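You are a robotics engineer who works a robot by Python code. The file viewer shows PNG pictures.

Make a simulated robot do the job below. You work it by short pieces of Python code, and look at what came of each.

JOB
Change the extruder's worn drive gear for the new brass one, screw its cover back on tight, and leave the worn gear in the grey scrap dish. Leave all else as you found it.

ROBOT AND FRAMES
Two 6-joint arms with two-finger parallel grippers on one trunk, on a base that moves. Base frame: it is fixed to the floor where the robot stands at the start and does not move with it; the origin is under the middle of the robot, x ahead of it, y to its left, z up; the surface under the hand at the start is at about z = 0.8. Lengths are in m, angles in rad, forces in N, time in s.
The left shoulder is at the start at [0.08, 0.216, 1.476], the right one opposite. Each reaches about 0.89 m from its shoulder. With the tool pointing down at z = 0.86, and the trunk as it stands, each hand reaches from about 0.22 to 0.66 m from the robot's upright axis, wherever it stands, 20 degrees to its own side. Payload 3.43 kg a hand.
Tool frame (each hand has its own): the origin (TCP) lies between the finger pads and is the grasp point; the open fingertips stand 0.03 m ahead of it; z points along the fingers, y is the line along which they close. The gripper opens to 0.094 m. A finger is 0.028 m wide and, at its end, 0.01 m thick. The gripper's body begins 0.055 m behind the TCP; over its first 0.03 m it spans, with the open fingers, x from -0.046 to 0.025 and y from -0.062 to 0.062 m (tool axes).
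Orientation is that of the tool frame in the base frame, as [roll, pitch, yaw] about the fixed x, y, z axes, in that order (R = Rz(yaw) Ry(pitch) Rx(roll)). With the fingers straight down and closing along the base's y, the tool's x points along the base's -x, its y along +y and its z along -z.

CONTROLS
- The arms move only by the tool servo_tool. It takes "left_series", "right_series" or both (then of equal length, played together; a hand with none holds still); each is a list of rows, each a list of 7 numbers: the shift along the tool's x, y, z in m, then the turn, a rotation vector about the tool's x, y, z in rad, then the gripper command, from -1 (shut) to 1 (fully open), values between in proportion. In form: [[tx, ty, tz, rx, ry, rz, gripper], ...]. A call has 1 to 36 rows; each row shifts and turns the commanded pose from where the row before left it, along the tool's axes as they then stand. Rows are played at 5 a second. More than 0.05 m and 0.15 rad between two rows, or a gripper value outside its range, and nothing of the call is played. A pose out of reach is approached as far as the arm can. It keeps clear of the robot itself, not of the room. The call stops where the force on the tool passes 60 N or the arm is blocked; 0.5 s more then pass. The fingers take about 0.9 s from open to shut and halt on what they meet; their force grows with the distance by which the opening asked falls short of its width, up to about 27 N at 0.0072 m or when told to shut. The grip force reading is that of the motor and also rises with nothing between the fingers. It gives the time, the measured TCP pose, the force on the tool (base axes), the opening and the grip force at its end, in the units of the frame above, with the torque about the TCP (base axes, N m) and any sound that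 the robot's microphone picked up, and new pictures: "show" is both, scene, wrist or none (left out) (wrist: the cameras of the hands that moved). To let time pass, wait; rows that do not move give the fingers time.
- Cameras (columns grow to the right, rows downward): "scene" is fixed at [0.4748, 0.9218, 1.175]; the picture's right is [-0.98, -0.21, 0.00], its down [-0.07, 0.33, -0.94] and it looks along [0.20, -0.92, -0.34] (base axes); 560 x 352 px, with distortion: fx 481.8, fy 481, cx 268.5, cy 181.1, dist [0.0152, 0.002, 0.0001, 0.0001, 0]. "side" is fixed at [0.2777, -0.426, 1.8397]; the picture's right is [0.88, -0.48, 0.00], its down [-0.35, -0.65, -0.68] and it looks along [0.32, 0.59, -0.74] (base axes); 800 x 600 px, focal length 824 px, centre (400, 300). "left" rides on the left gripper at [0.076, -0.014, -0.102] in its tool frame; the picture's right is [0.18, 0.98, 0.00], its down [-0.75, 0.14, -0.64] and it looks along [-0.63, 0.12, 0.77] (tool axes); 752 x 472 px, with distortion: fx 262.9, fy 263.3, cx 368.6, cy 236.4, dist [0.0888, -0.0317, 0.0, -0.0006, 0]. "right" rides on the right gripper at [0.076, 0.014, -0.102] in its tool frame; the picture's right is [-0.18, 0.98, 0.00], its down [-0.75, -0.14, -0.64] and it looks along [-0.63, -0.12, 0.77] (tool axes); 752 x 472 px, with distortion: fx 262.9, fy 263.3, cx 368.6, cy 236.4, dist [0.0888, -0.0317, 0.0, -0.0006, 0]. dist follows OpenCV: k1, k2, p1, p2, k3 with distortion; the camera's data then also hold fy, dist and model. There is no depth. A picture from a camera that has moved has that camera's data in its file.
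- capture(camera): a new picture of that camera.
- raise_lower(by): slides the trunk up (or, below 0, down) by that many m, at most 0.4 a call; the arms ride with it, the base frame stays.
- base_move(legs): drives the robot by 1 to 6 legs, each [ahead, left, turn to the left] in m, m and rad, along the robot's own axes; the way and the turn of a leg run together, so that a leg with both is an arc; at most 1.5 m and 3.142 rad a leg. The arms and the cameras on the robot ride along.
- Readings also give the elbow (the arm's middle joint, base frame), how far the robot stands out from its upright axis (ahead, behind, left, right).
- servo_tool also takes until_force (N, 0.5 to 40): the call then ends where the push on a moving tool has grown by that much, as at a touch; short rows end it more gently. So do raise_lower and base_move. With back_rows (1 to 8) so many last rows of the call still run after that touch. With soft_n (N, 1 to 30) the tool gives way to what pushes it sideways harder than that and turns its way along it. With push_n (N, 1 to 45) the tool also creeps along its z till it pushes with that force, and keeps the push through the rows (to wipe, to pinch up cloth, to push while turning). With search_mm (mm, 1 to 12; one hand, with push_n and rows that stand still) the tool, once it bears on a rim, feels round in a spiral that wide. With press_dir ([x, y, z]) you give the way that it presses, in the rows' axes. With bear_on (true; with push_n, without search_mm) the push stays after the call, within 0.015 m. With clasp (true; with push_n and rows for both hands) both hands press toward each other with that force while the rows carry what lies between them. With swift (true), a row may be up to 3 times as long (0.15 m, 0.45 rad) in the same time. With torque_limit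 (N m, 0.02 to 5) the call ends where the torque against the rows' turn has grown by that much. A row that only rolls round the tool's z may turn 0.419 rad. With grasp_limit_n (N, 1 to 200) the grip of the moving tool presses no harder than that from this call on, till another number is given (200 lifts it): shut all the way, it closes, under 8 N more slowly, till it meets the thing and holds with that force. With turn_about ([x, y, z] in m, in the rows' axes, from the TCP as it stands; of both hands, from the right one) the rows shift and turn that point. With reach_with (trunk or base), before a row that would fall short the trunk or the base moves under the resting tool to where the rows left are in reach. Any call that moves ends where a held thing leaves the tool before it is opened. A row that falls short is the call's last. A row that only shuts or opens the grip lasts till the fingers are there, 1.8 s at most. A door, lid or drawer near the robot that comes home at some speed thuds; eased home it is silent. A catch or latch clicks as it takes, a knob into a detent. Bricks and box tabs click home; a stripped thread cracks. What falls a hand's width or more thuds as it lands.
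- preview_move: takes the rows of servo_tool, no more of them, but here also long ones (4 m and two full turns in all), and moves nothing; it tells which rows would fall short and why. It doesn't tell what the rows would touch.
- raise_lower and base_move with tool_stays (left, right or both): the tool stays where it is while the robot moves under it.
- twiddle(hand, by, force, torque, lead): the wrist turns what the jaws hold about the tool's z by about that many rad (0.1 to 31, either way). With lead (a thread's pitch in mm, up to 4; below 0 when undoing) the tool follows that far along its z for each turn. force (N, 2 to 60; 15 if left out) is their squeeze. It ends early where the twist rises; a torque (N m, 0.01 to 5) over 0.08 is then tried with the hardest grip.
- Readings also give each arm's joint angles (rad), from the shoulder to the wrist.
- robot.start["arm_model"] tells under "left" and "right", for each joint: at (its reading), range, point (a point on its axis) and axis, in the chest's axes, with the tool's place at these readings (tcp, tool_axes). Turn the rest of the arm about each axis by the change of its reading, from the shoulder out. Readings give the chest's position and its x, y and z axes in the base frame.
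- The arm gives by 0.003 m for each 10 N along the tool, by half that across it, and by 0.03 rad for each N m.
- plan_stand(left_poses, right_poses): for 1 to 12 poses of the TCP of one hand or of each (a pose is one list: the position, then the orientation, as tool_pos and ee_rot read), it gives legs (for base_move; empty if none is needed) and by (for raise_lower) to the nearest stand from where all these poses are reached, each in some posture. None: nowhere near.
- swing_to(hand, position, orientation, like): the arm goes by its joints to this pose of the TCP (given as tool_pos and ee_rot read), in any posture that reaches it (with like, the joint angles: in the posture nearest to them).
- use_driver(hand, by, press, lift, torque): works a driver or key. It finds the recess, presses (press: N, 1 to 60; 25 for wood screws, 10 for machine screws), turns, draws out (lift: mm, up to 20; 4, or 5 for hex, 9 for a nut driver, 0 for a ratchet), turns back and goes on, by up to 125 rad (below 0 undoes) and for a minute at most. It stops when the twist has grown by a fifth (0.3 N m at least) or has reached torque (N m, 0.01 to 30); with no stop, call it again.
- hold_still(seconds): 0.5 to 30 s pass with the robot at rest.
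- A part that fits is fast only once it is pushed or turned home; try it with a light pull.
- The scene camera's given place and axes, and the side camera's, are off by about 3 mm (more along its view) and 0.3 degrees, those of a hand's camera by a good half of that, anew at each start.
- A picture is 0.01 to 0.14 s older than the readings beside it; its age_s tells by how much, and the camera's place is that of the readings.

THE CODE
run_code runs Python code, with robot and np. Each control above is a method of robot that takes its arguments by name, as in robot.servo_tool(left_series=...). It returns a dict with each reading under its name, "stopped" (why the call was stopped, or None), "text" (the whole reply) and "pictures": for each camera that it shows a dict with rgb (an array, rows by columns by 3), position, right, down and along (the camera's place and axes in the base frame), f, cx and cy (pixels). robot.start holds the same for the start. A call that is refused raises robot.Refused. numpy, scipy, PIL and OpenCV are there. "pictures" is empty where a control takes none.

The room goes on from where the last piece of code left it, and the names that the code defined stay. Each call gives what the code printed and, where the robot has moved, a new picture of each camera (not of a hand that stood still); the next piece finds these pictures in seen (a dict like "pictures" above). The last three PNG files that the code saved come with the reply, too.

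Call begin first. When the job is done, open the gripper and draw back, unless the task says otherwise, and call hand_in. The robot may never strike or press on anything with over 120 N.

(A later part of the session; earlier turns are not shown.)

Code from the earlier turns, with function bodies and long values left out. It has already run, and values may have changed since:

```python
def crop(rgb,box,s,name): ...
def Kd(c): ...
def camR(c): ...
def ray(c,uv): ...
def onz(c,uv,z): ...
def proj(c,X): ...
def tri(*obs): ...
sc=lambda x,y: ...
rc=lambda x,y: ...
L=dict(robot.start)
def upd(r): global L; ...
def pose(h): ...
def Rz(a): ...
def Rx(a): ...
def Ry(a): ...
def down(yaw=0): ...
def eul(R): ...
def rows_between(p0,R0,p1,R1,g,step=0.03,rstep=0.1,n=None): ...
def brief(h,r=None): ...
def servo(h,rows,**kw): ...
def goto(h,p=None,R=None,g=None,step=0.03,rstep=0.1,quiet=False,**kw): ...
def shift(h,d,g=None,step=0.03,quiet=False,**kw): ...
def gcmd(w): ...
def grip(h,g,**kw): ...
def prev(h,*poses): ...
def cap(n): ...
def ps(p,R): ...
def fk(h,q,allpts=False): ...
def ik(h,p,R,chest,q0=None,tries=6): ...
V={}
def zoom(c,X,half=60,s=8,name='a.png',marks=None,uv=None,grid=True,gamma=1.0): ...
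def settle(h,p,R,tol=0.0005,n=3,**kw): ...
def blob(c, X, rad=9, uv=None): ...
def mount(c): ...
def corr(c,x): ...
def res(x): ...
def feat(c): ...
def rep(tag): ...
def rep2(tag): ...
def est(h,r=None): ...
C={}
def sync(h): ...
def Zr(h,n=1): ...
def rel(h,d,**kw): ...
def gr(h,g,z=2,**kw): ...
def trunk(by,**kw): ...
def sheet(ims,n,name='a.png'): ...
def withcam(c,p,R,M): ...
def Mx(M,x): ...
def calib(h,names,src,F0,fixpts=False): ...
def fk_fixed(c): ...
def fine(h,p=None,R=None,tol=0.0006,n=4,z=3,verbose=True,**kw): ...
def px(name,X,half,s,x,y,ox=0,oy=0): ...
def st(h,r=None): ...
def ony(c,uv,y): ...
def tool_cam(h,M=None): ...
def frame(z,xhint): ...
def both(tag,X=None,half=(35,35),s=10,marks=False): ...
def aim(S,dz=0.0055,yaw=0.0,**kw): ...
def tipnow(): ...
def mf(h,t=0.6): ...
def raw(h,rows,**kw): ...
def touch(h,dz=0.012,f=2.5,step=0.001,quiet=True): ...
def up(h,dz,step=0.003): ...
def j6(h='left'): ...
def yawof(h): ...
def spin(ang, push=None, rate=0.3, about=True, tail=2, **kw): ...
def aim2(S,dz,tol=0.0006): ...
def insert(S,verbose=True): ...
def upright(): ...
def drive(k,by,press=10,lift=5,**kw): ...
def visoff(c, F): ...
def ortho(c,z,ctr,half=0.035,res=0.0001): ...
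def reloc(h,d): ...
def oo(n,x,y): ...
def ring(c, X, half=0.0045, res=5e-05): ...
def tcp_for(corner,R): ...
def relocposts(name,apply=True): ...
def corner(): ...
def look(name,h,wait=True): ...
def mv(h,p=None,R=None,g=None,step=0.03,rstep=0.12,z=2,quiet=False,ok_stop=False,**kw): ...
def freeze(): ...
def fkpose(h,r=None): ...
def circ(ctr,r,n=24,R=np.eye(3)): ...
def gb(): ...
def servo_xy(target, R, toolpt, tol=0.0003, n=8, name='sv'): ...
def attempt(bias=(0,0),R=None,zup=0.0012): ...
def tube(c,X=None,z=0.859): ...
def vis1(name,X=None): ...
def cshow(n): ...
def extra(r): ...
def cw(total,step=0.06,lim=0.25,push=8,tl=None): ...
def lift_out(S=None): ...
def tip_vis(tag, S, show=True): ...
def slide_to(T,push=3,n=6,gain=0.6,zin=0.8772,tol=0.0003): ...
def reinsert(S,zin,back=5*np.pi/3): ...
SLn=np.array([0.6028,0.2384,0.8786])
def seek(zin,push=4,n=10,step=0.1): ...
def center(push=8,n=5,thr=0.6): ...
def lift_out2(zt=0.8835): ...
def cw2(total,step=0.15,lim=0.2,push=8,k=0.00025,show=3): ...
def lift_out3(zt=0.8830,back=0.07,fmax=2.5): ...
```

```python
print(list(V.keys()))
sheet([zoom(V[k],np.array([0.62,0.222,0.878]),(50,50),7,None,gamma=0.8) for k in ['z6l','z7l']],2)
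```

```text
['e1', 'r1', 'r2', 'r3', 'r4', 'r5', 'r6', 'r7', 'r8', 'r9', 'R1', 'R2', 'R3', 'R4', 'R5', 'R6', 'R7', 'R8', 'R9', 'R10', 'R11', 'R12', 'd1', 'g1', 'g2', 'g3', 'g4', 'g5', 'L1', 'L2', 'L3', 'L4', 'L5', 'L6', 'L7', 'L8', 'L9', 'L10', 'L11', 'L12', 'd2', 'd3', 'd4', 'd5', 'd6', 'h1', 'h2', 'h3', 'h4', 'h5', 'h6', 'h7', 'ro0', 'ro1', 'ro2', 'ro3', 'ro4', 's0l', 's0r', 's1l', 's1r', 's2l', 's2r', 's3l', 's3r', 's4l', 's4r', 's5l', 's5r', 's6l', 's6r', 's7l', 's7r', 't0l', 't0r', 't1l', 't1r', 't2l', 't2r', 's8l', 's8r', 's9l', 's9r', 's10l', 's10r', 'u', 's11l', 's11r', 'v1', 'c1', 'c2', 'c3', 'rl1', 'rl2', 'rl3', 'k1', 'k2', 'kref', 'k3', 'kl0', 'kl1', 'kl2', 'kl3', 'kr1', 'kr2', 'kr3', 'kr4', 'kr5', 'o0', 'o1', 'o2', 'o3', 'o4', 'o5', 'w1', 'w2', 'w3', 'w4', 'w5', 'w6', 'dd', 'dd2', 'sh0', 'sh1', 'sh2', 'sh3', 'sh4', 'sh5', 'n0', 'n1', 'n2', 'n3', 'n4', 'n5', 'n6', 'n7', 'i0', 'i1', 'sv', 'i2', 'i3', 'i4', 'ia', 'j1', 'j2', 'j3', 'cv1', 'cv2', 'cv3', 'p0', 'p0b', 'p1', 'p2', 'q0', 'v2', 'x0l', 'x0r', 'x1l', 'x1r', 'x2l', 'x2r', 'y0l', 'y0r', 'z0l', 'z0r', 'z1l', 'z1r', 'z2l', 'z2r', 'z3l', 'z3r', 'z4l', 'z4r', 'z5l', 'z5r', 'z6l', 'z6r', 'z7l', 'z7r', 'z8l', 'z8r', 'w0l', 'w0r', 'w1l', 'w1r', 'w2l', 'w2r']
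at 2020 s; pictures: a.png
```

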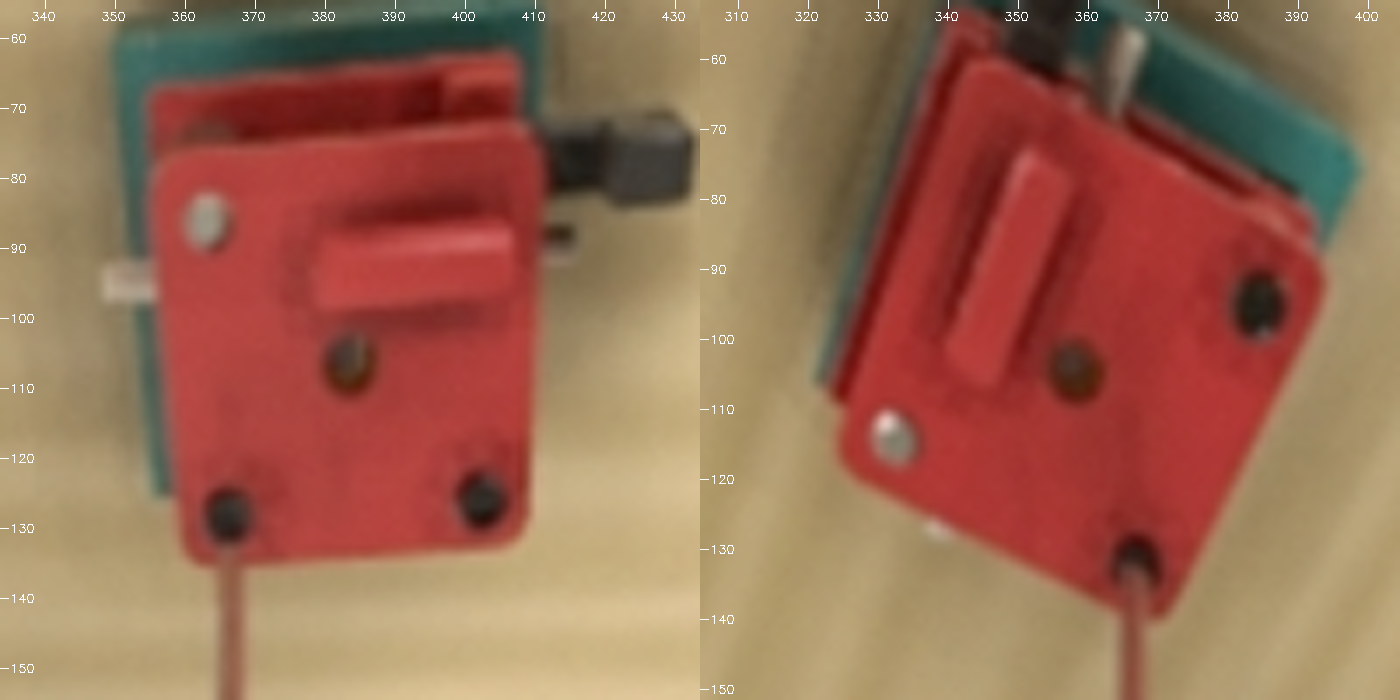

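```python
print(tri((V['z6l'],(379.5,94)),(V['z7l'],(343,104))),tri((V['z6l'],(406.5,92)),(V['z7l'],(354.5,75))))
for k in ['s0r','s1r','s2r','s7r','x0r','z7r']: print(k,np.array(V[k]['position']))
sheet([zoom(V[k],np.array([0.610,0.226,0.877]),(22,16),12,None,gamma=0.8) for k in ['s0r','s1r','s2r','s7r','x0r','z7r']],3)
```

```text
(array([0.6287, 0.2257, 0.8841]), [0.54, 0.54]) (array([0.6283, 0.2047, 0.8842]), [0.65, 0.65])
s0r [ 0.5887 -0.0019  0.9684]
s1r [ 0.5887 -0.0018  0.9685]
s2r [ 0.5889 -0.0019  0.969 ]
s7r [ 0.5901 -0.0278  0.9734]
x0r [ 0.5866 -0.0239  0.9738]
z7r [ 0.5862 -0.0229  0.9734]
at 2020 s; pictures: a.png
```

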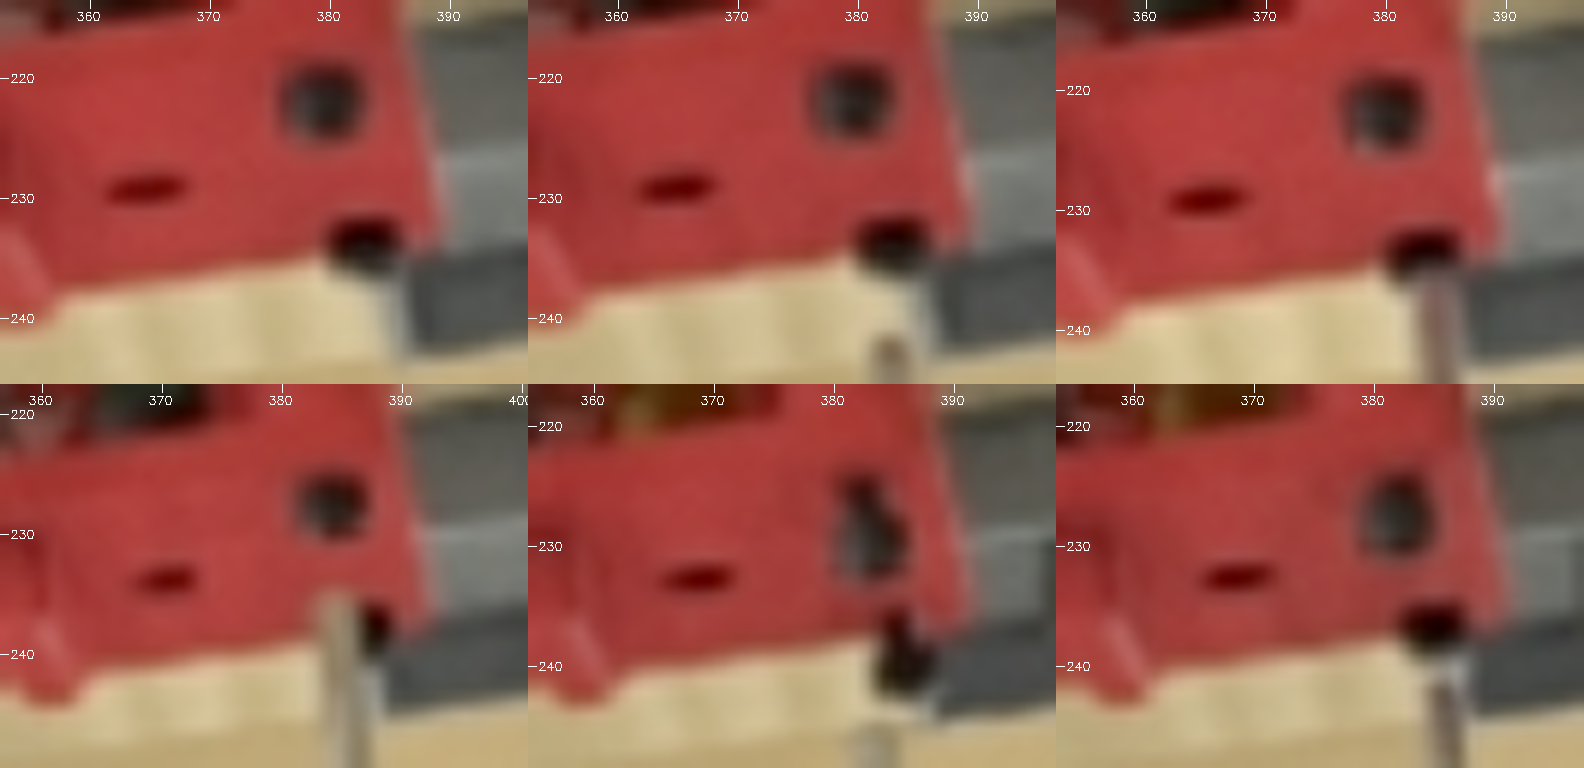

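```python
def RVt(th): 
    z=np.array([0,np.sin(th),-np.cos(th)]);y=np.array([-1.,0,0]);return np.c_[np.cross(y,z),y,z]
print(RVt(np.radians(30)).round(3))
RD=RVt(np.radians(68))
print(prev('right',((0.6285,0.11,0.945),RD),((0.6285,0.19,0.925),RD),((0.6285,0.19,0.900),RD)))
```

```text
[[-0.    -1.     0.   ]
 [-0.866  0.     0.5  ]
 [-0.5    0.    -0.866]]
right hand would fall short: row 3 (row 3: the arm is stretched; short by 0.003 m and 0.0 rad; the last pose is in reach with the trunk moved by -0.1 m; with reach_with the robot looks for a place from which the rows are in reach)
at 2020 s; pictures: scene, side
```

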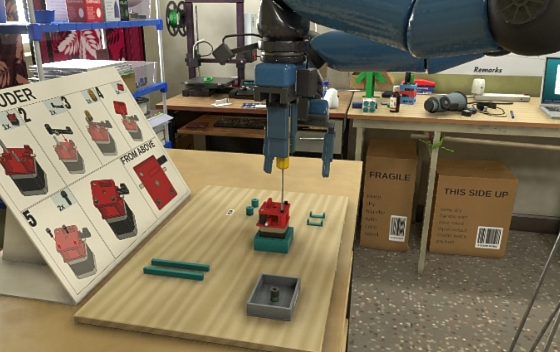

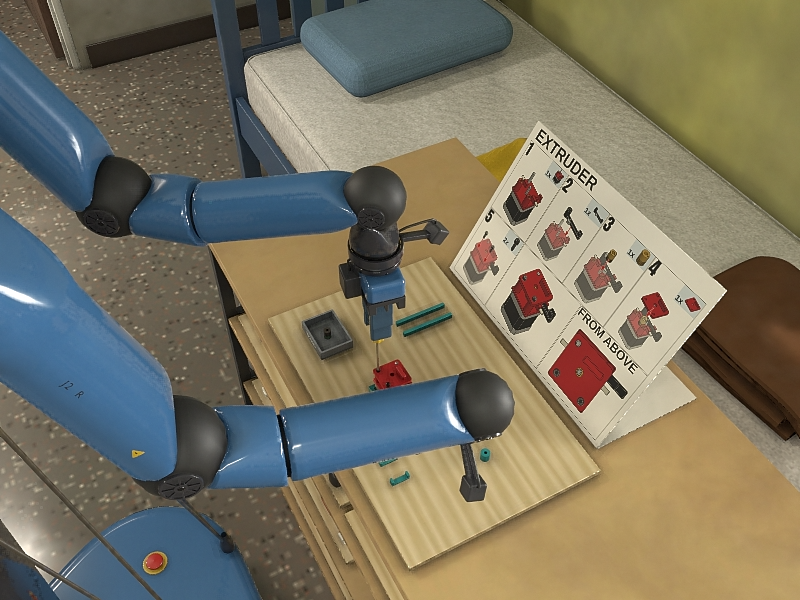

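```python
RD=Rz(np.radians(-12))@RVt(np.radians(65))
RIB=np.array([0.6285,0.218,0.8842])
PD=RIB-RD@np.array([0.010,0,0.028]);print(PD,RD.round(2))
P1=PD+[0,0,0.02]-0.07*np.array([RD[0,2],RD[1,2],0]);print(P1)
txt=prev('right',(P1,RD),(PD+[0,0,0.02],RD),(PD-[0,0,0.012],RD));print(txt)
if 'fall short' not in txt:
    sync('right');gr('right',-1)
    mv('right',P1,RD,step=0.015,rstep=0.06)
    print(tipnow(),L['left_wrist_force'],L['chest position'])
    a,b=both('w3',X=RIB,half=(70,60),s=5)
```

```text
[0.6241 0.1973 0.9051] [[-0.09 -0.98  0.19]
 [-0.41  0.21  0.89]
 [-0.91  0.   -0.42]]
[0.6109 0.1353 0.9251]
every row is in reach
right t 2021.9 p [0.603  0.0931 0.9237] cmd-p [-0.7  0.7 -0.7] rot [ 3.142  0.523 -1.572] F [-0.7, -0.5, 0.4] T [-0.02, 0.01, 0.0] open 0.0001 gf 20.4 stop None
   > right_mean force: [0.17, -0.09, -0.1]
right t 2026.0 p [0.6126 0.1356 0.9249] cmd-p [-1.7 -0.3  0.2] rot [ 3.14   1.131 -1.79 ] F [-1.0, 0.2, -1.1] T [0.0, 0.02, -0.01] open 0.0001 gf 20.0 stop None
   > right_mean force: [-0.03, -0.03, 0.08]
[0.603  0.2396 0.8775] [0.5, 0.4, 1.9] [0.1116, 0.2996, 1.4993]
tip [0.603  0.2396 0.8775]
at 2027 s; pictures: scene, right, side, a.png
```

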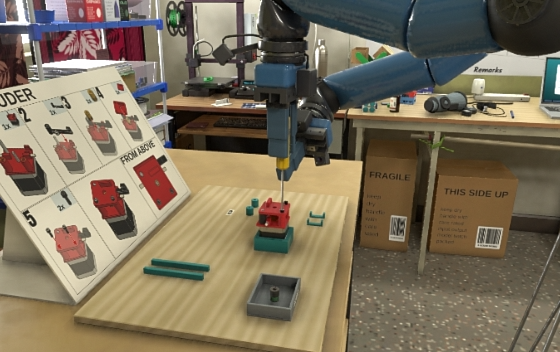

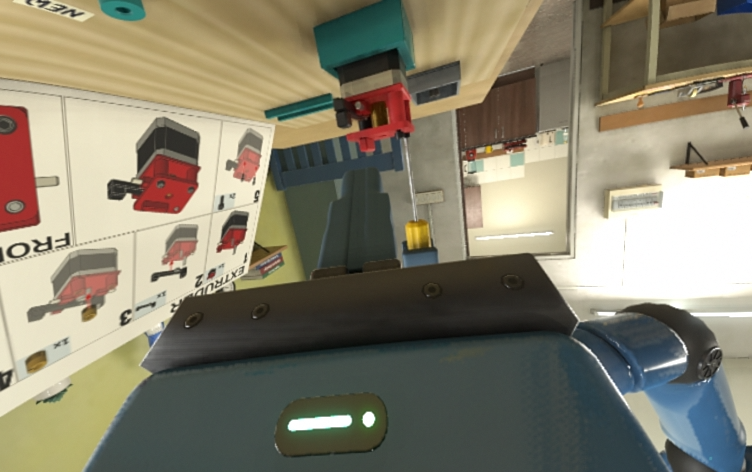

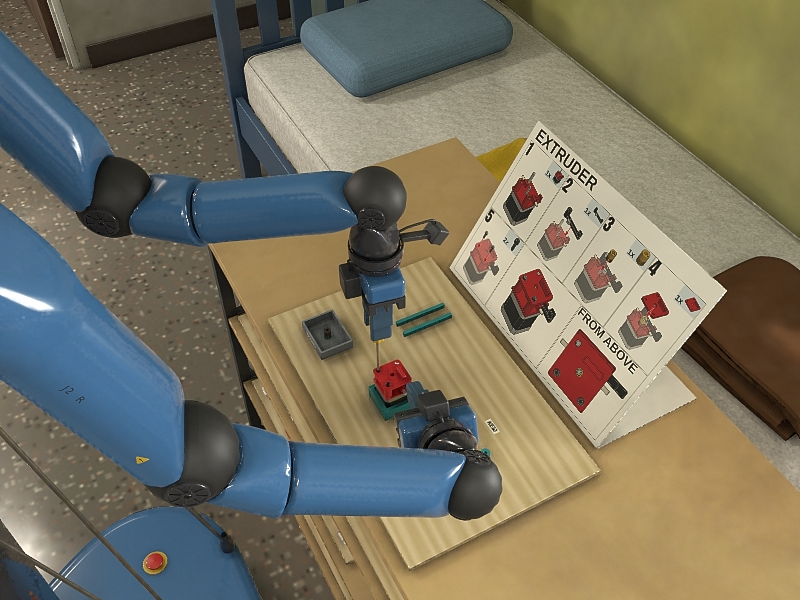

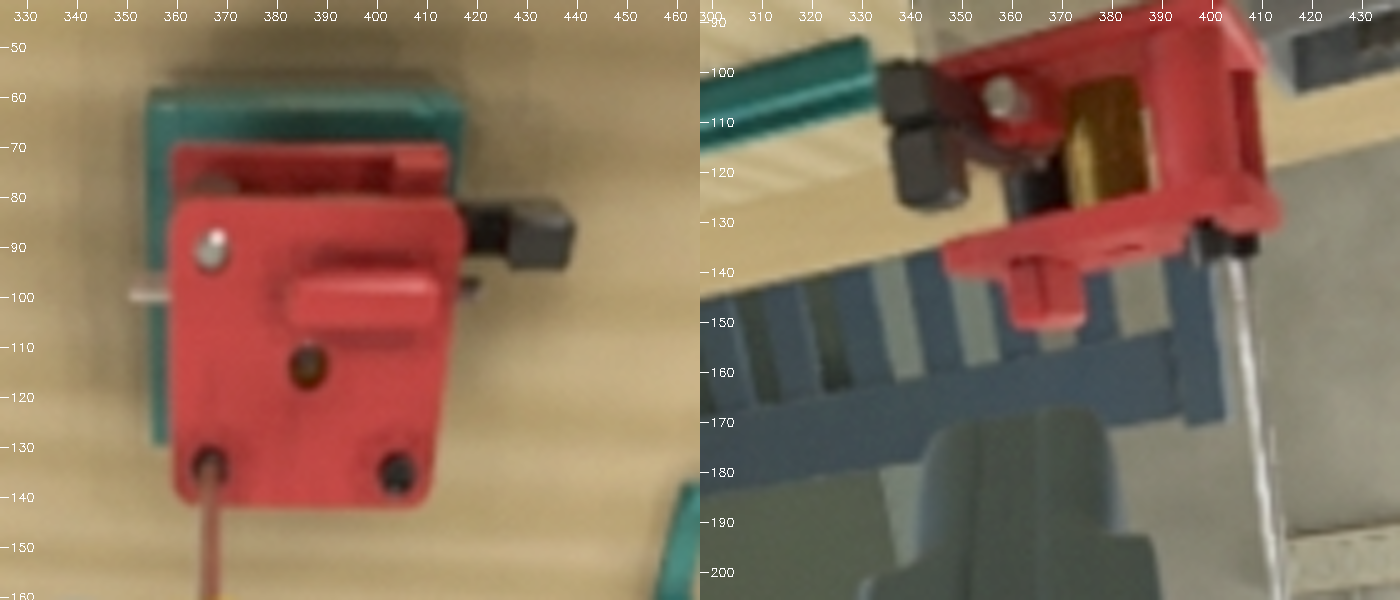

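```python
mv('right',PD+[0,0,0.012],RD,step=0.008,until_force=4)
fine('right',PD+[0,0,0.012],RD)
print(tipnow(),L['left_wrist_force'])
a,b=both('w4',X=RIB,half=(70,60),s=5)
```

```text
right t 2030.7 p [0.6241 0.1974 0.915 ] cmd-p [-0.  -0.1  2.1] rot [ 3.136  1.131 -1.793] F [0.6, -0.5, -0.5] T [-0.01, -0.01, 0.0] open 0.0001 gf 20.5 stop None
   > right_mean force: [0.18, -0.43, 0.09]
right t 2035.2 p [0.6248 0.1977 0.9168] cmd-p [-0.7 -0.4  0.3] rot [ 3.132  1.139 -1.787] F [-0.2, -0.1, -0.3] T [-0.03, -0.02, -0.03] open 0.0001 gf 20.3 stop None
[0.6035 0.2393 0.8782] [-0.2, 0.3, 1.3]
tip [0.6035 0.2393 0.8782]
at 2036 s; pictures: scene, right, side, a.png
```

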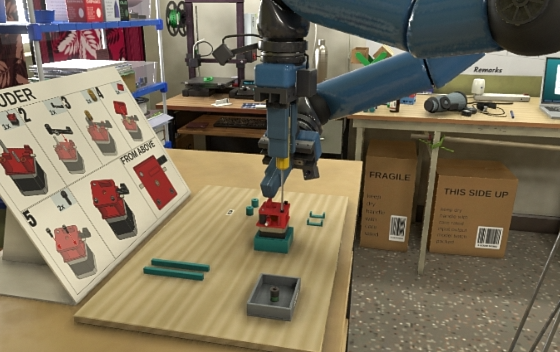

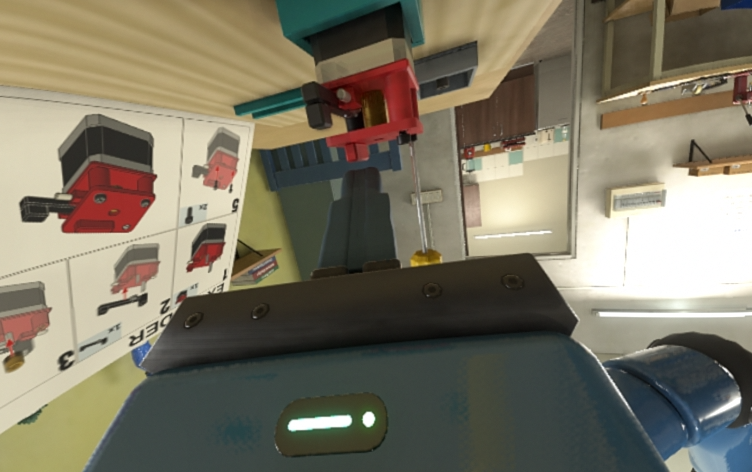

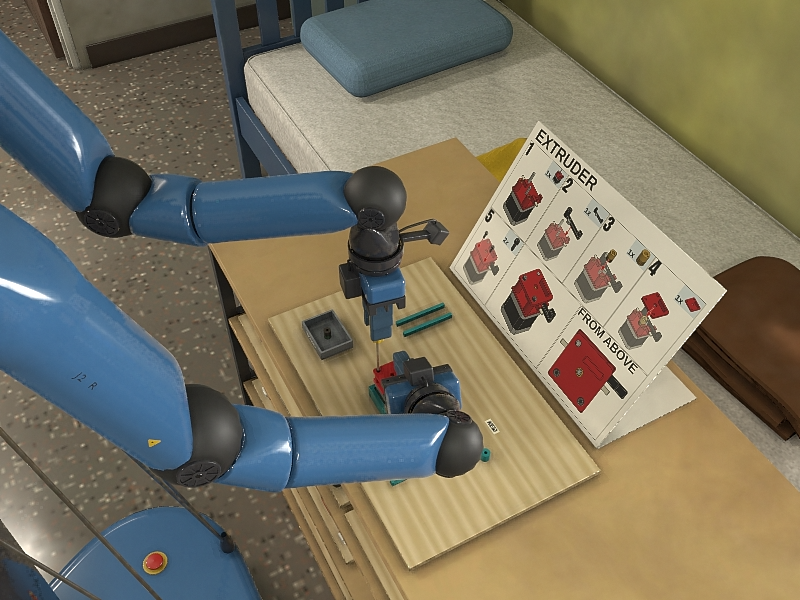

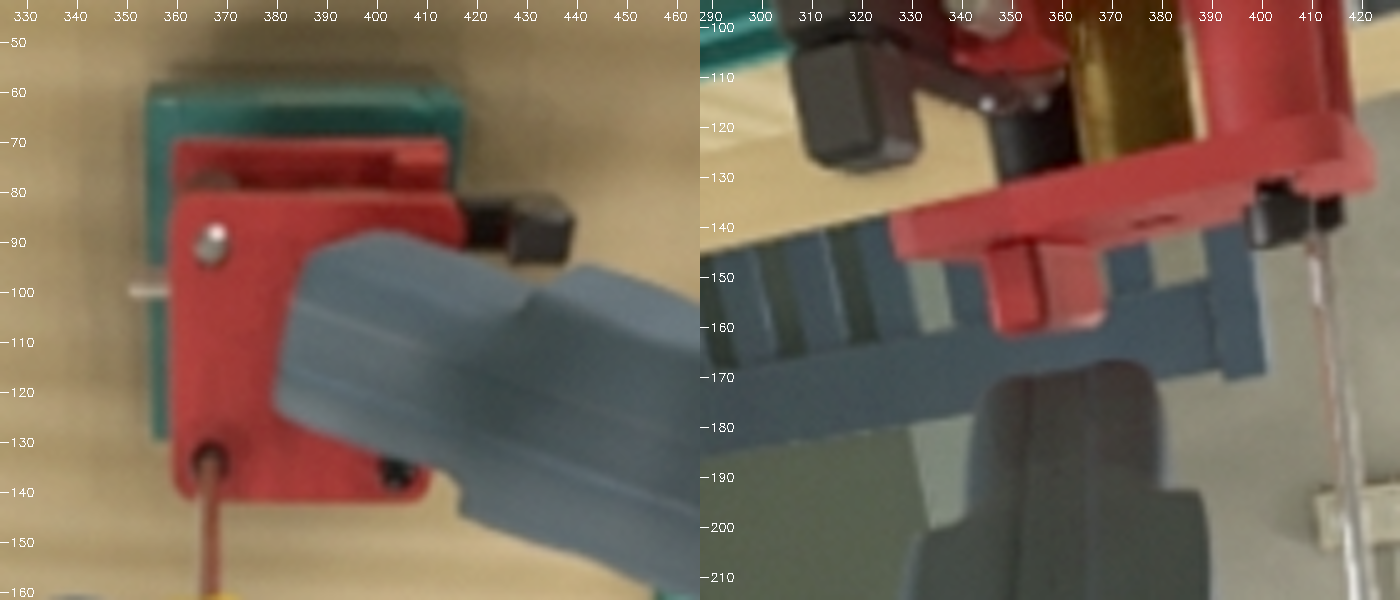

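```python
r=touch('right',0.014,f=3.5);st('right',r);print(mf('right',0.6))
for i in range(6):
    F=mf('right',0.5)
    if F[2]>4.5: break
    R=C['right'][1];servo('right',[[*map(float,R.T@np.array([0,0,-0.0004])),0,0,0,-1.]]+Zr('right',2))
print(F,est('right')[0],tipnow(),L['left_wrist_force'])
a,b=both('w5',X=RIB,half=(70,60),s=5)
```

```text
right t 2038.4 p [0.6241 0.1982 0.9123] cmd-p [0. 0. 0.] rot [ 3.128  1.139 -1.79 ] F [-0.1, -0.4, 1.4] T [0.02, 0.05, -0.02] open 0.0001 gf 20.4 stop stopped in row 9 (right hand): the force on the tool changed by as much as was asked; the commanded pose now lies on the row's line, as far along as the tool got
   > stopped in row 9 (right hand): the force on the tool changed by as much as was asked; the commanded pose now lies on the row's line, as far along as the tool got
[0.19 0.15 1.33]
[ 0.   -0.14  2.52] [0.6248 0.1973 0.9124] [0.6034 0.2395 0.878 ] [1.0, -0.2, 1.2]
tip [0.6034 0.2395 0.878 ]
at 2047 s; pictures: scene, right, side, a.png
```

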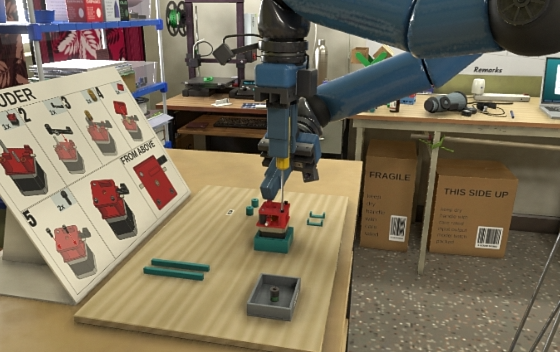

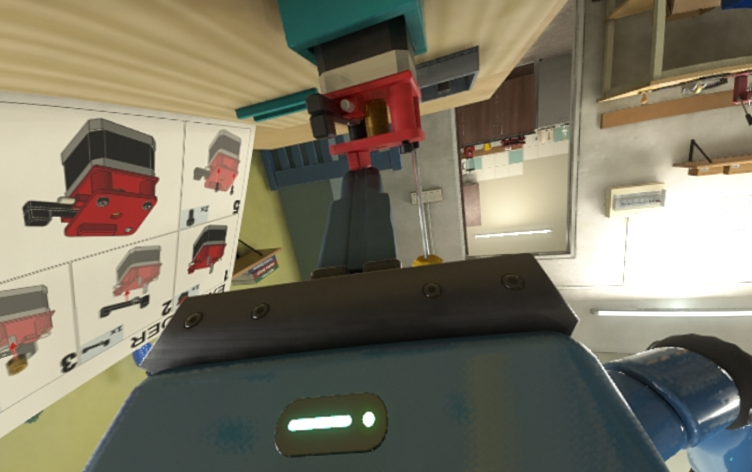

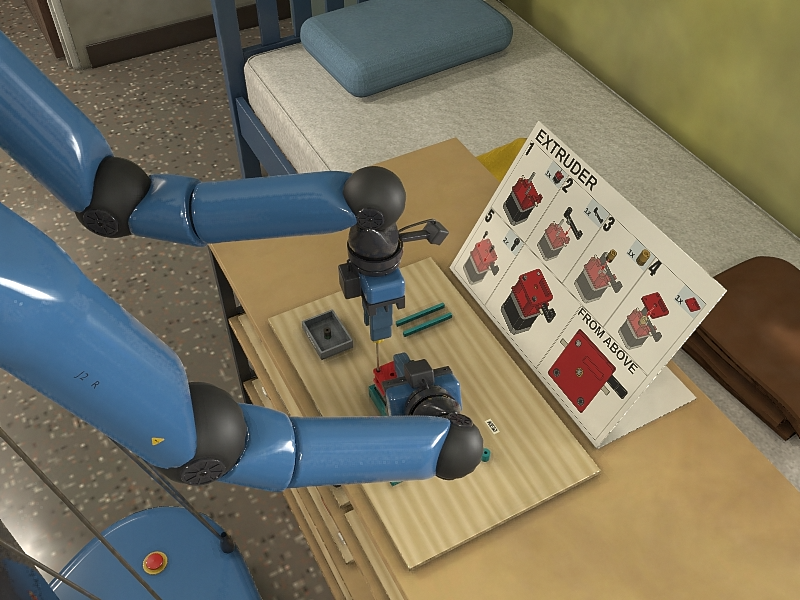

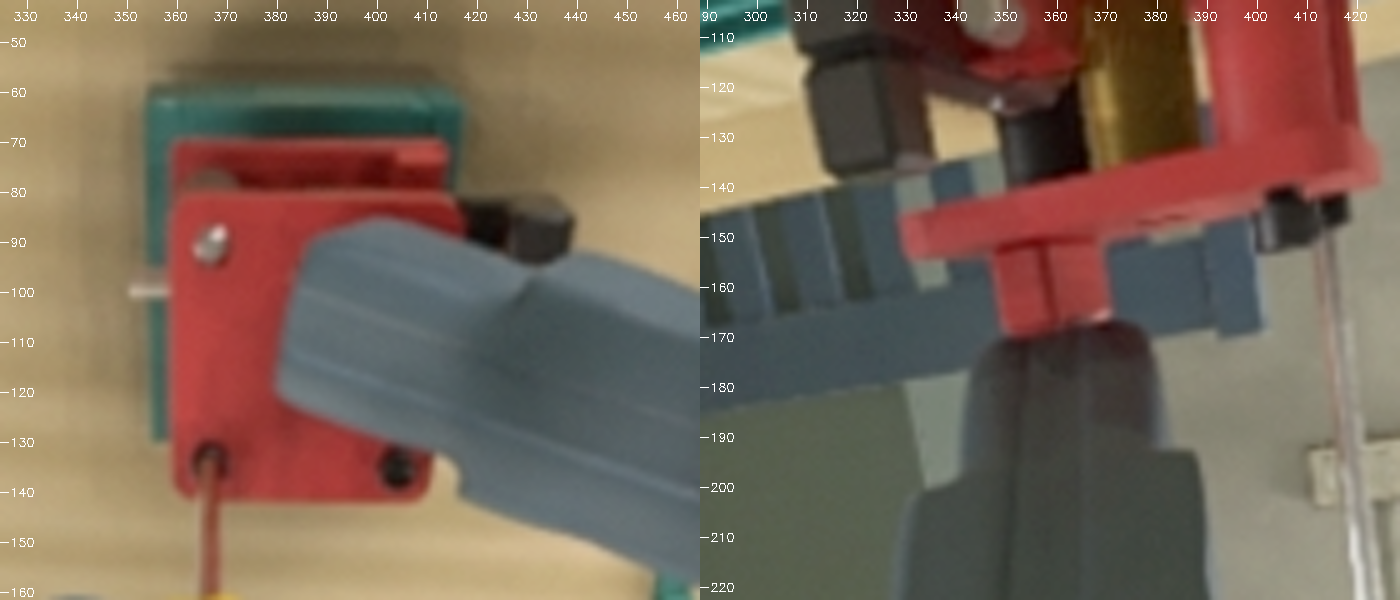

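```python
def bear(Ft=5.5,n=6):
    for i in range(n):
        F=mf('right',0.5);print(' bear',F)
        if F[2]>Ft: break
        R=C['right'][1];servo('right',[[*map(float,R.T@np.array([0,0,-0.001])),0,0,0,-1.]]+Zr('right',2))
bear()
ok=lift_out3(back=0.0,fmax=14)
print(L['right_wrist_force'])
a,b=both('w6',X=np.array([0.602,0.232,0.878]),half=(35,30),s=10)
```

```text
bear [ 0.4  -0.04  5.55]
out True [(0.8777, 2.4), (0.8777, 0.1), (0.8782, -1.8), (0.8781, -4.1), (0.8783, -5.0), (0.8824, -0.1), (0.8834, -0.4)] [0.6033 0.2399 0.8834]
[-0.9, 0.1, 5.8]
tip [0.6033 0.2399 0.8834]
at 2062 s; pictures: scene, left, side, a.png
```

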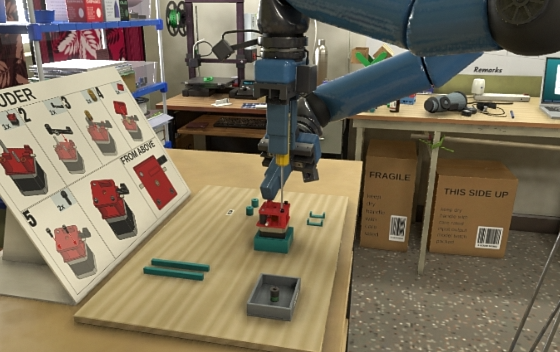

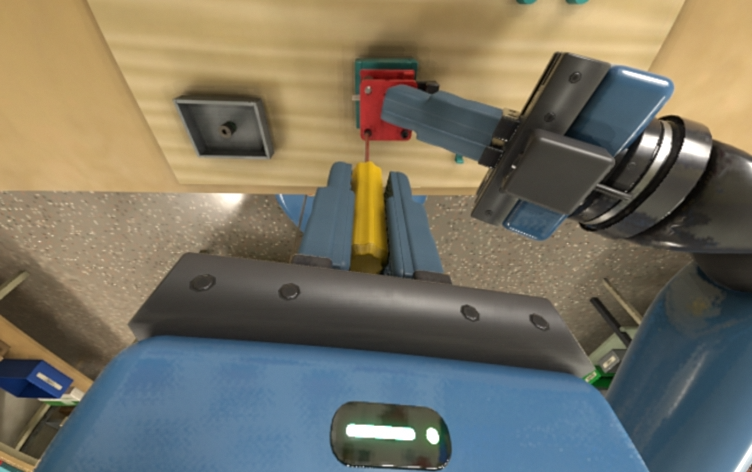

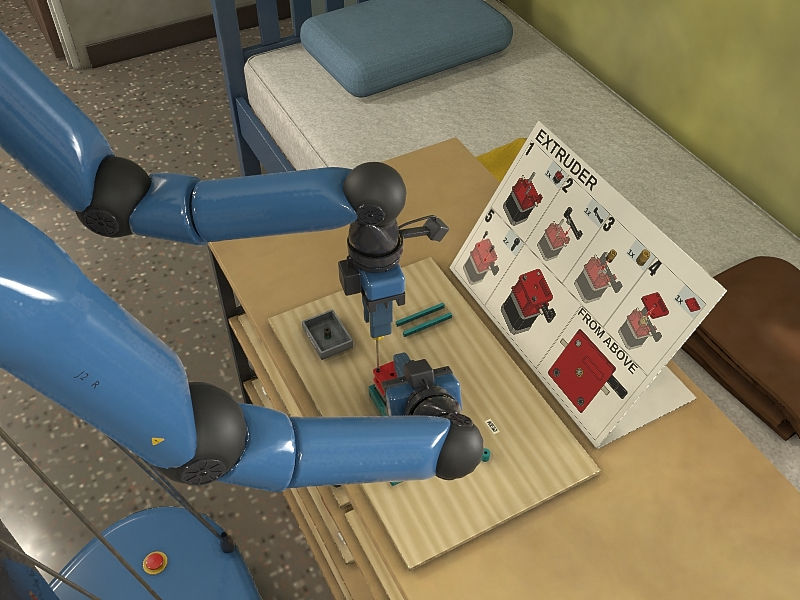

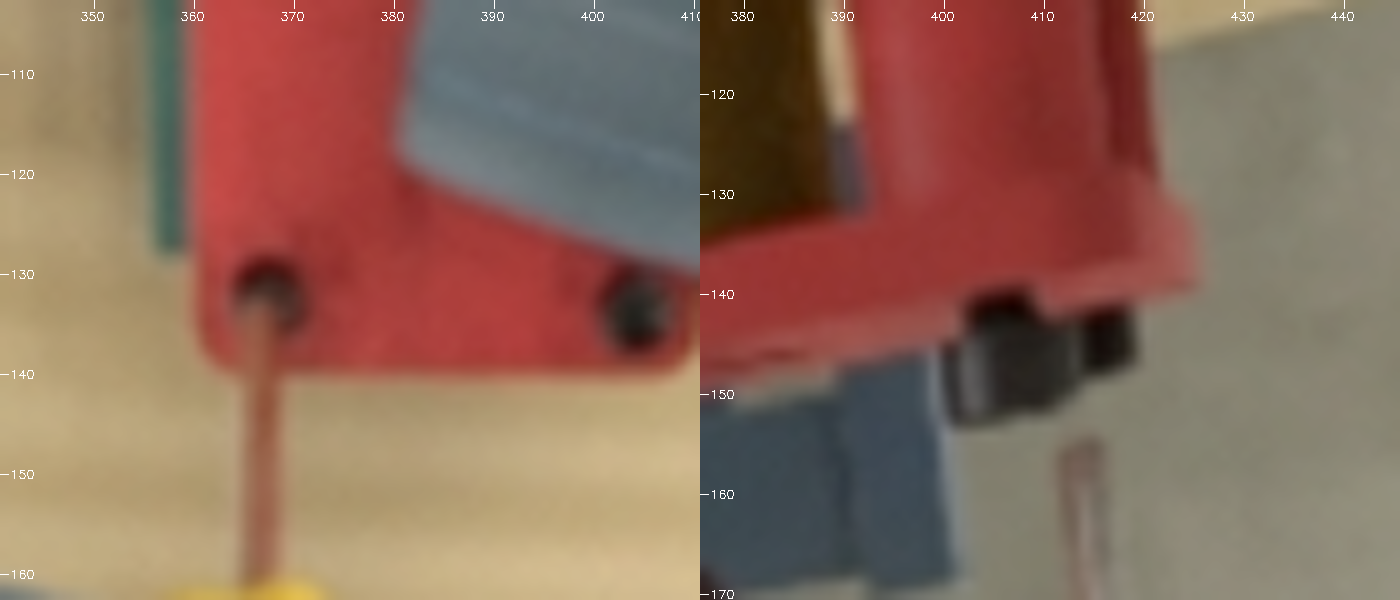

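```python
print(j6())
spin(-(5*np.pi/3+0.3));upd(robot.hold_still(seconds=0.6))
aim2(SLn,0.003,tol=0.0005);print(j6(),tipnow())
r=touch('left',0.010,f=2.5);print('touch',tipnow(),bool(r['stopped']),L['left_wrist_force'])
servo('left',Zr('left',6),push_n=3);print(tipnow(),L['left_mean force'],L['right_wrist_force'])
a,b=both('w7',X=np.array([0.602,0.232,0.878]),half=(35,30),s=10)
```

```text
-2.737
2.803 [0.6017 0.2384 0.8814]
touch [0.6015 0.2379 0.88  ] True [-0.4, -0.8, 0.8]
[0.6026 0.2388 0.8794] [-0.6, 0.45, 1.93] [-0.4, 0.5, 1.2]
tip [0.6026 0.2388 0.8794]
at 2071 s; pictures: scene, left, side, a.png
```

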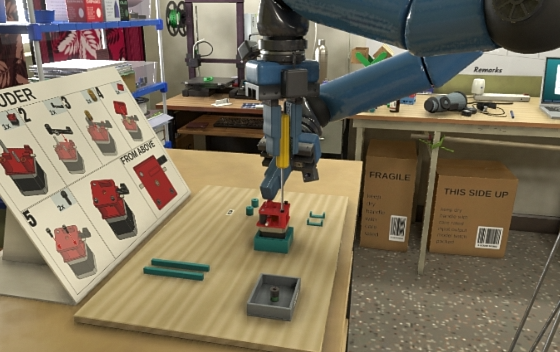

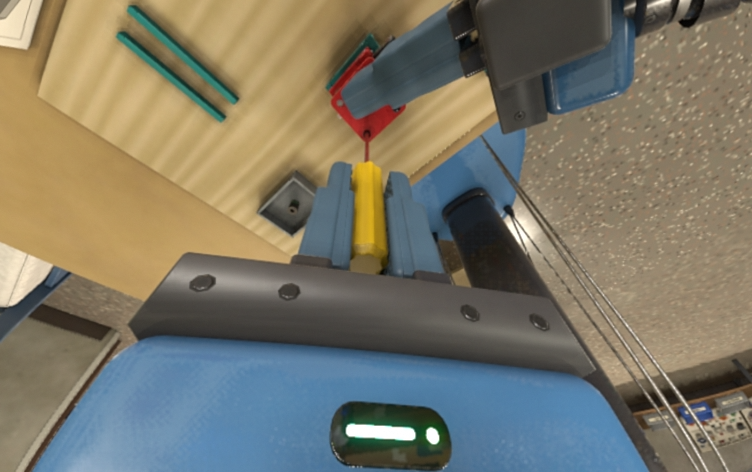

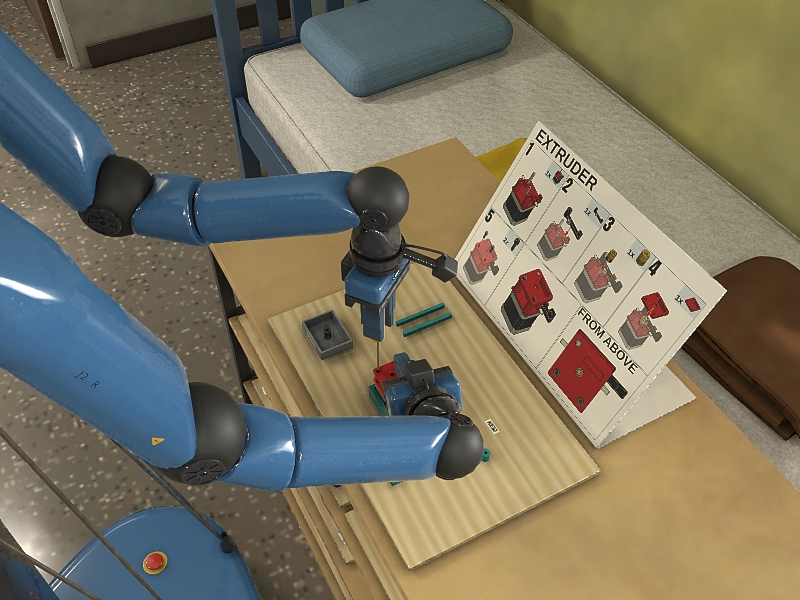

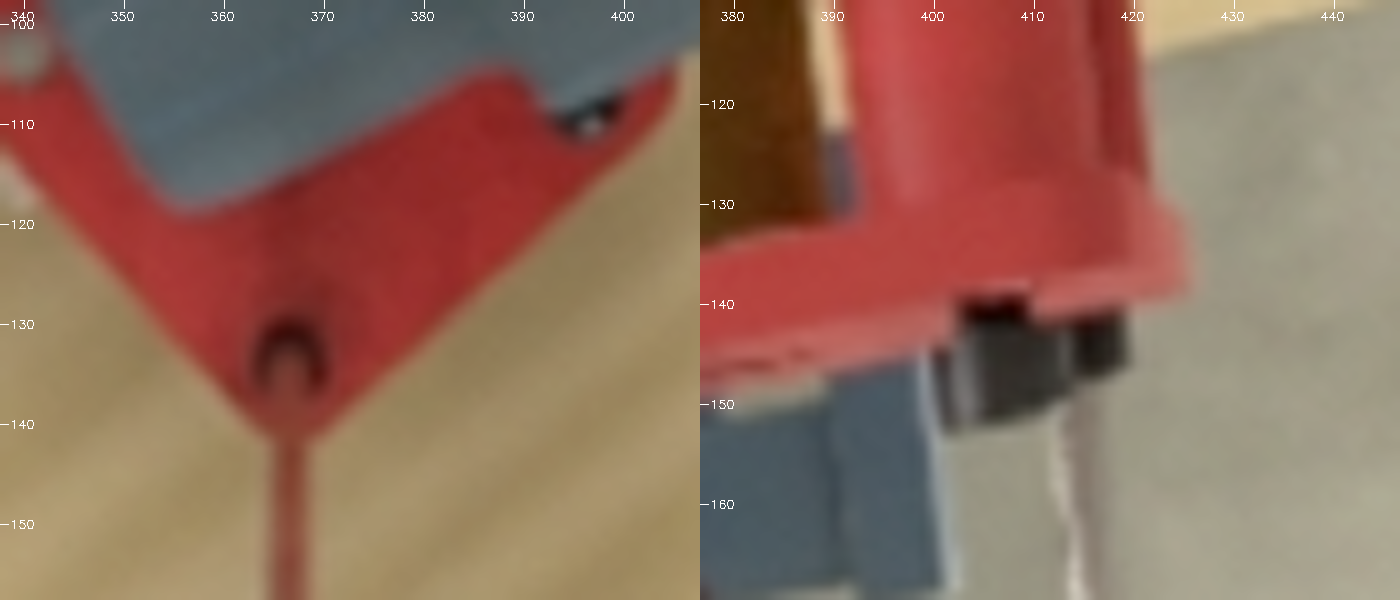

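```python
def tap_seek(S,zin,n=9,step=0.12,push=3):
    for i in range(n):
        t=tipnow();e=np.array([S[0]-t[0],S[1]-t[1],0]);e=np.where(np.abs(e)>0.0005,e*0.5,0)
        R=est('left')[1]
        servo('left',[[0,0,-0.001,0,0,0,-1.],[0,0,-0.001,0,0,0,-1.],[0,0,0,0,0,0,-1.],[*map(float,R.T@e),0,0,step,-1.]]+Zr('left',2))
        zu=tipnow()[2];Fu=L['left_wrist_force'][2]
        servo('left',Zr('left',14),push_n=push)
        t=tipnow();print('j6 %.3f'%j6(),'up %.4f %.1f'%(zu,Fu),t,L['left_wrist_force'])
        if t[2]<zin: return True
    return False
ok=tap_seek(np.array([0.6026,0.2386]),0.8772);print(ok)
a,b=both('w8',X=np.array([0.602,0.232,0.878]),half=(35,30),s=10)
```

```text
j6 2.683 up 0.8780 -0.4 [0.6038 0.2371 0.8784] [-0.3, -0.2, 2.3]
j6 2.560 up 0.8800 0.3 [0.6036 0.239  0.878 ] [0.7, 0.6, 3.5]
j6 2.443 up 0.8784 -1.1 [0.6031 0.2377 0.8783] [0.9, 0.5, 3.1]
j6 2.328 up 0.8790 -1.0 [0.603  0.2385 0.8762] [-0.7, 1.7, 3.1]
True
tip [0.603  0.2385 0.8762]
at 2090 s; pictures: scene, left, side, a.png
```

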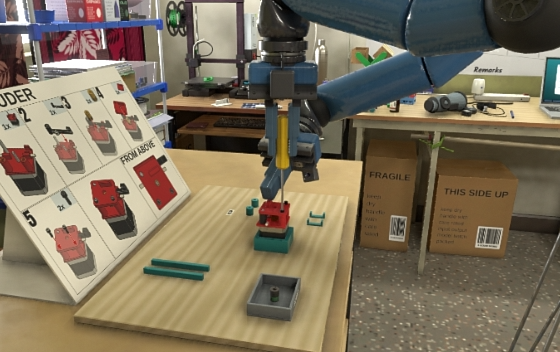

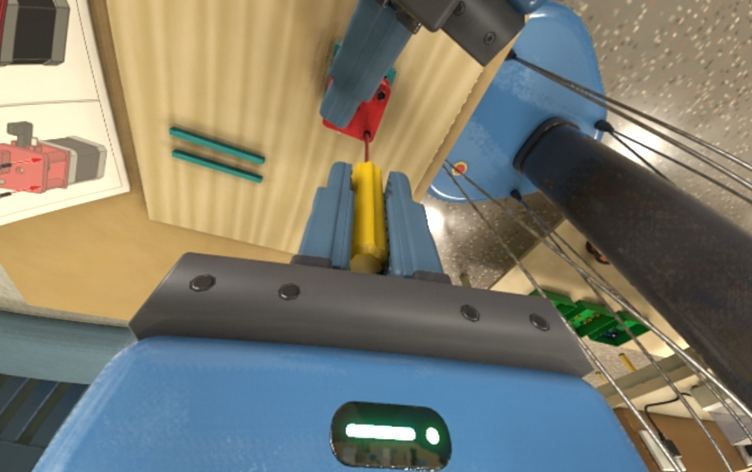

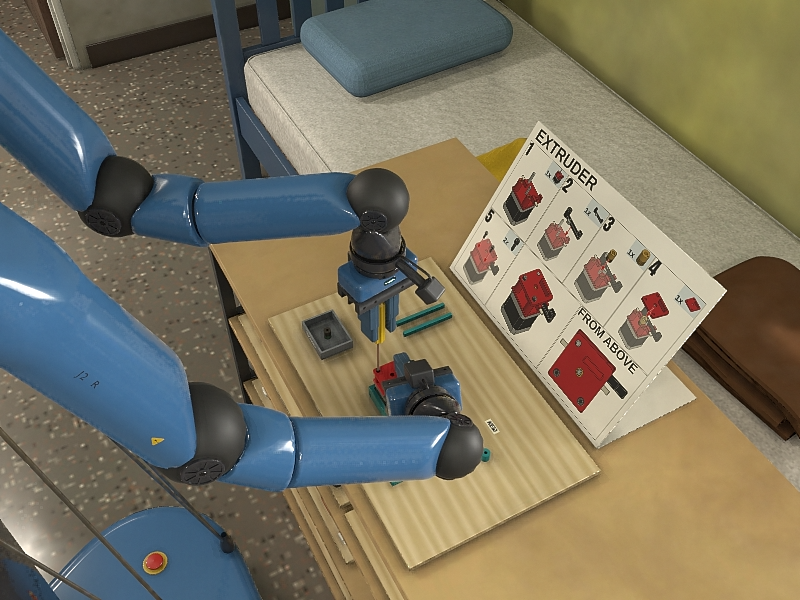

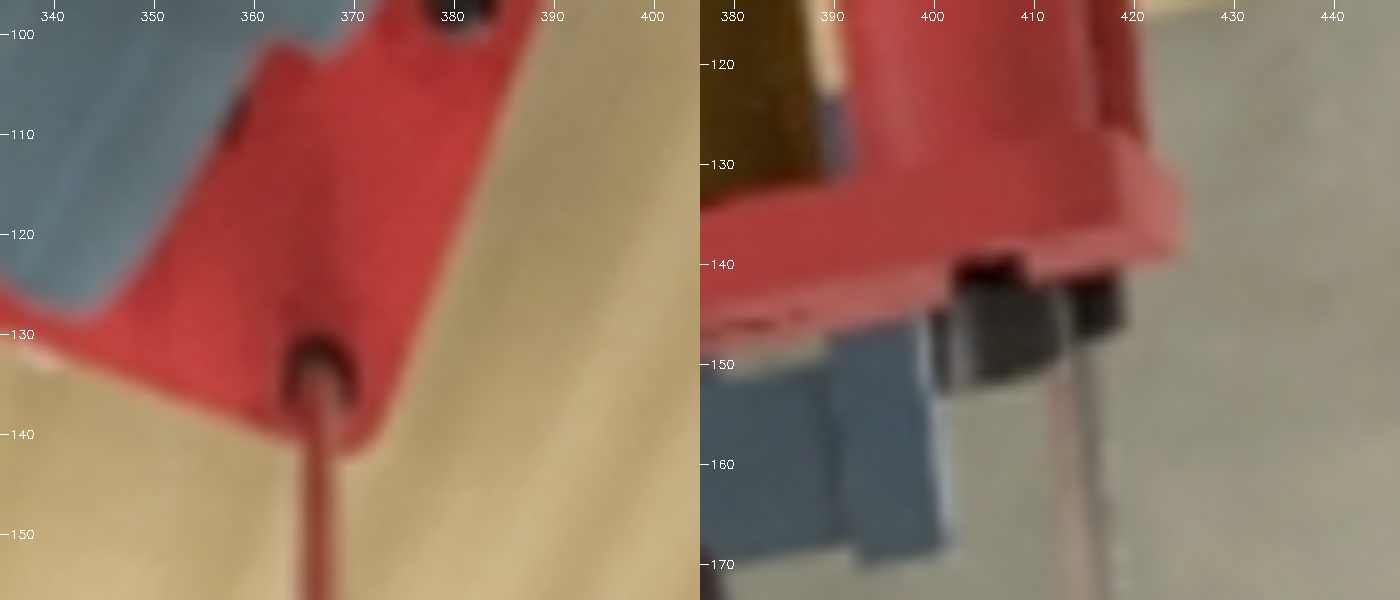

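```python
servo('left',Zr('left',8),push_n=10);print(tipnow(),L['left_mean force'])
t=cw2(5.1,step=0.12,push=10,lim=0.15);print(t)
a,b=both('w9',X=np.array([0.602,0.232,0.878]),half=(35,30),s=10)
```

```text
[0.6022 0.2384 0.8758] [-0.89, 1.38, 8.62]
j6 2.210 [0.6023 0.2385 0.8758] F [-0.86  1.66  9.97] T [0.19, 0.17, 0.02] 0.019  
j6 1.847 [0.6021 0.2383 0.8756] F [-1.26  0.45  9.49] T [0.09, 0.12, 0.01] 0.019  
j6 1.487 [0.6027 0.2386 0.876 ] F [-0.92  0.48  9.29] T [0.0, -0.05, 0.02] 0.019  
j6 1.122 [0.6026 0.2384 0.8761] F [-0.63  0.48  9.22] T [-0.02, 0.0, 0.07] 0.019  
j6 0.766 [0.6023 0.239  0.8761] F [-0.44  1.25 10.17] T [0.2, 0.05, 0.02] 0.019  
j6 0.400 [0.6027 0.2389 0.8762] F [-0.16  0.67  9.44] T [0.12, -0.08, 0.0] 0.019  
j6 0.044 [0.6019 0.2391 0.8757] F [-0.01  1.29  9.56] T [0.13, 0.01, 0.0] 0.019  
j6 -0.319 [0.6025 0.2392 0.8758] F [0.44 0.27 9.64] T [0.0, -0.04, 0.03] 0.019  
j6 -0.681 [0.6021 0.2398 0.8758] F [0.35 0.14 8.91] T [0.06, -0.03, -0.02] 0.019  
j6 -1.044 [0.6027 0.2397 0.8758] F [ 0.82  0.3  10.05] T [0.03, -0.01, 0.03] 0.019  
j6 -1.401 [0.6035 0.2397 0.8762] F [0.45 0.07 9.57] T [-0.07, -0.15, 0.0] 0.019  
j6 -1.763 [0.6028 0.2396 0.8754] F [1.31 0.7  9.8 ] T [0.0, -0.09, -0.02] 0.019  
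j6 -2.122 [0.6031 0.2388 0.876 ] F [ 0.37 -0.45  9.07] T [0.0, 0.02, 0.03] 0.019  
j6 -2.485 [0.6021 0.2396 0.8754] F [ 0.52 -0.86 10.06] T [-0.15, -0.07, 0.04] 0.019  
mean z 0.8758 mean Tz 0.010
False
tip [0.6026 0.2393 0.8755]
at 2144 s; pictures: scene, left, side, a.png
```

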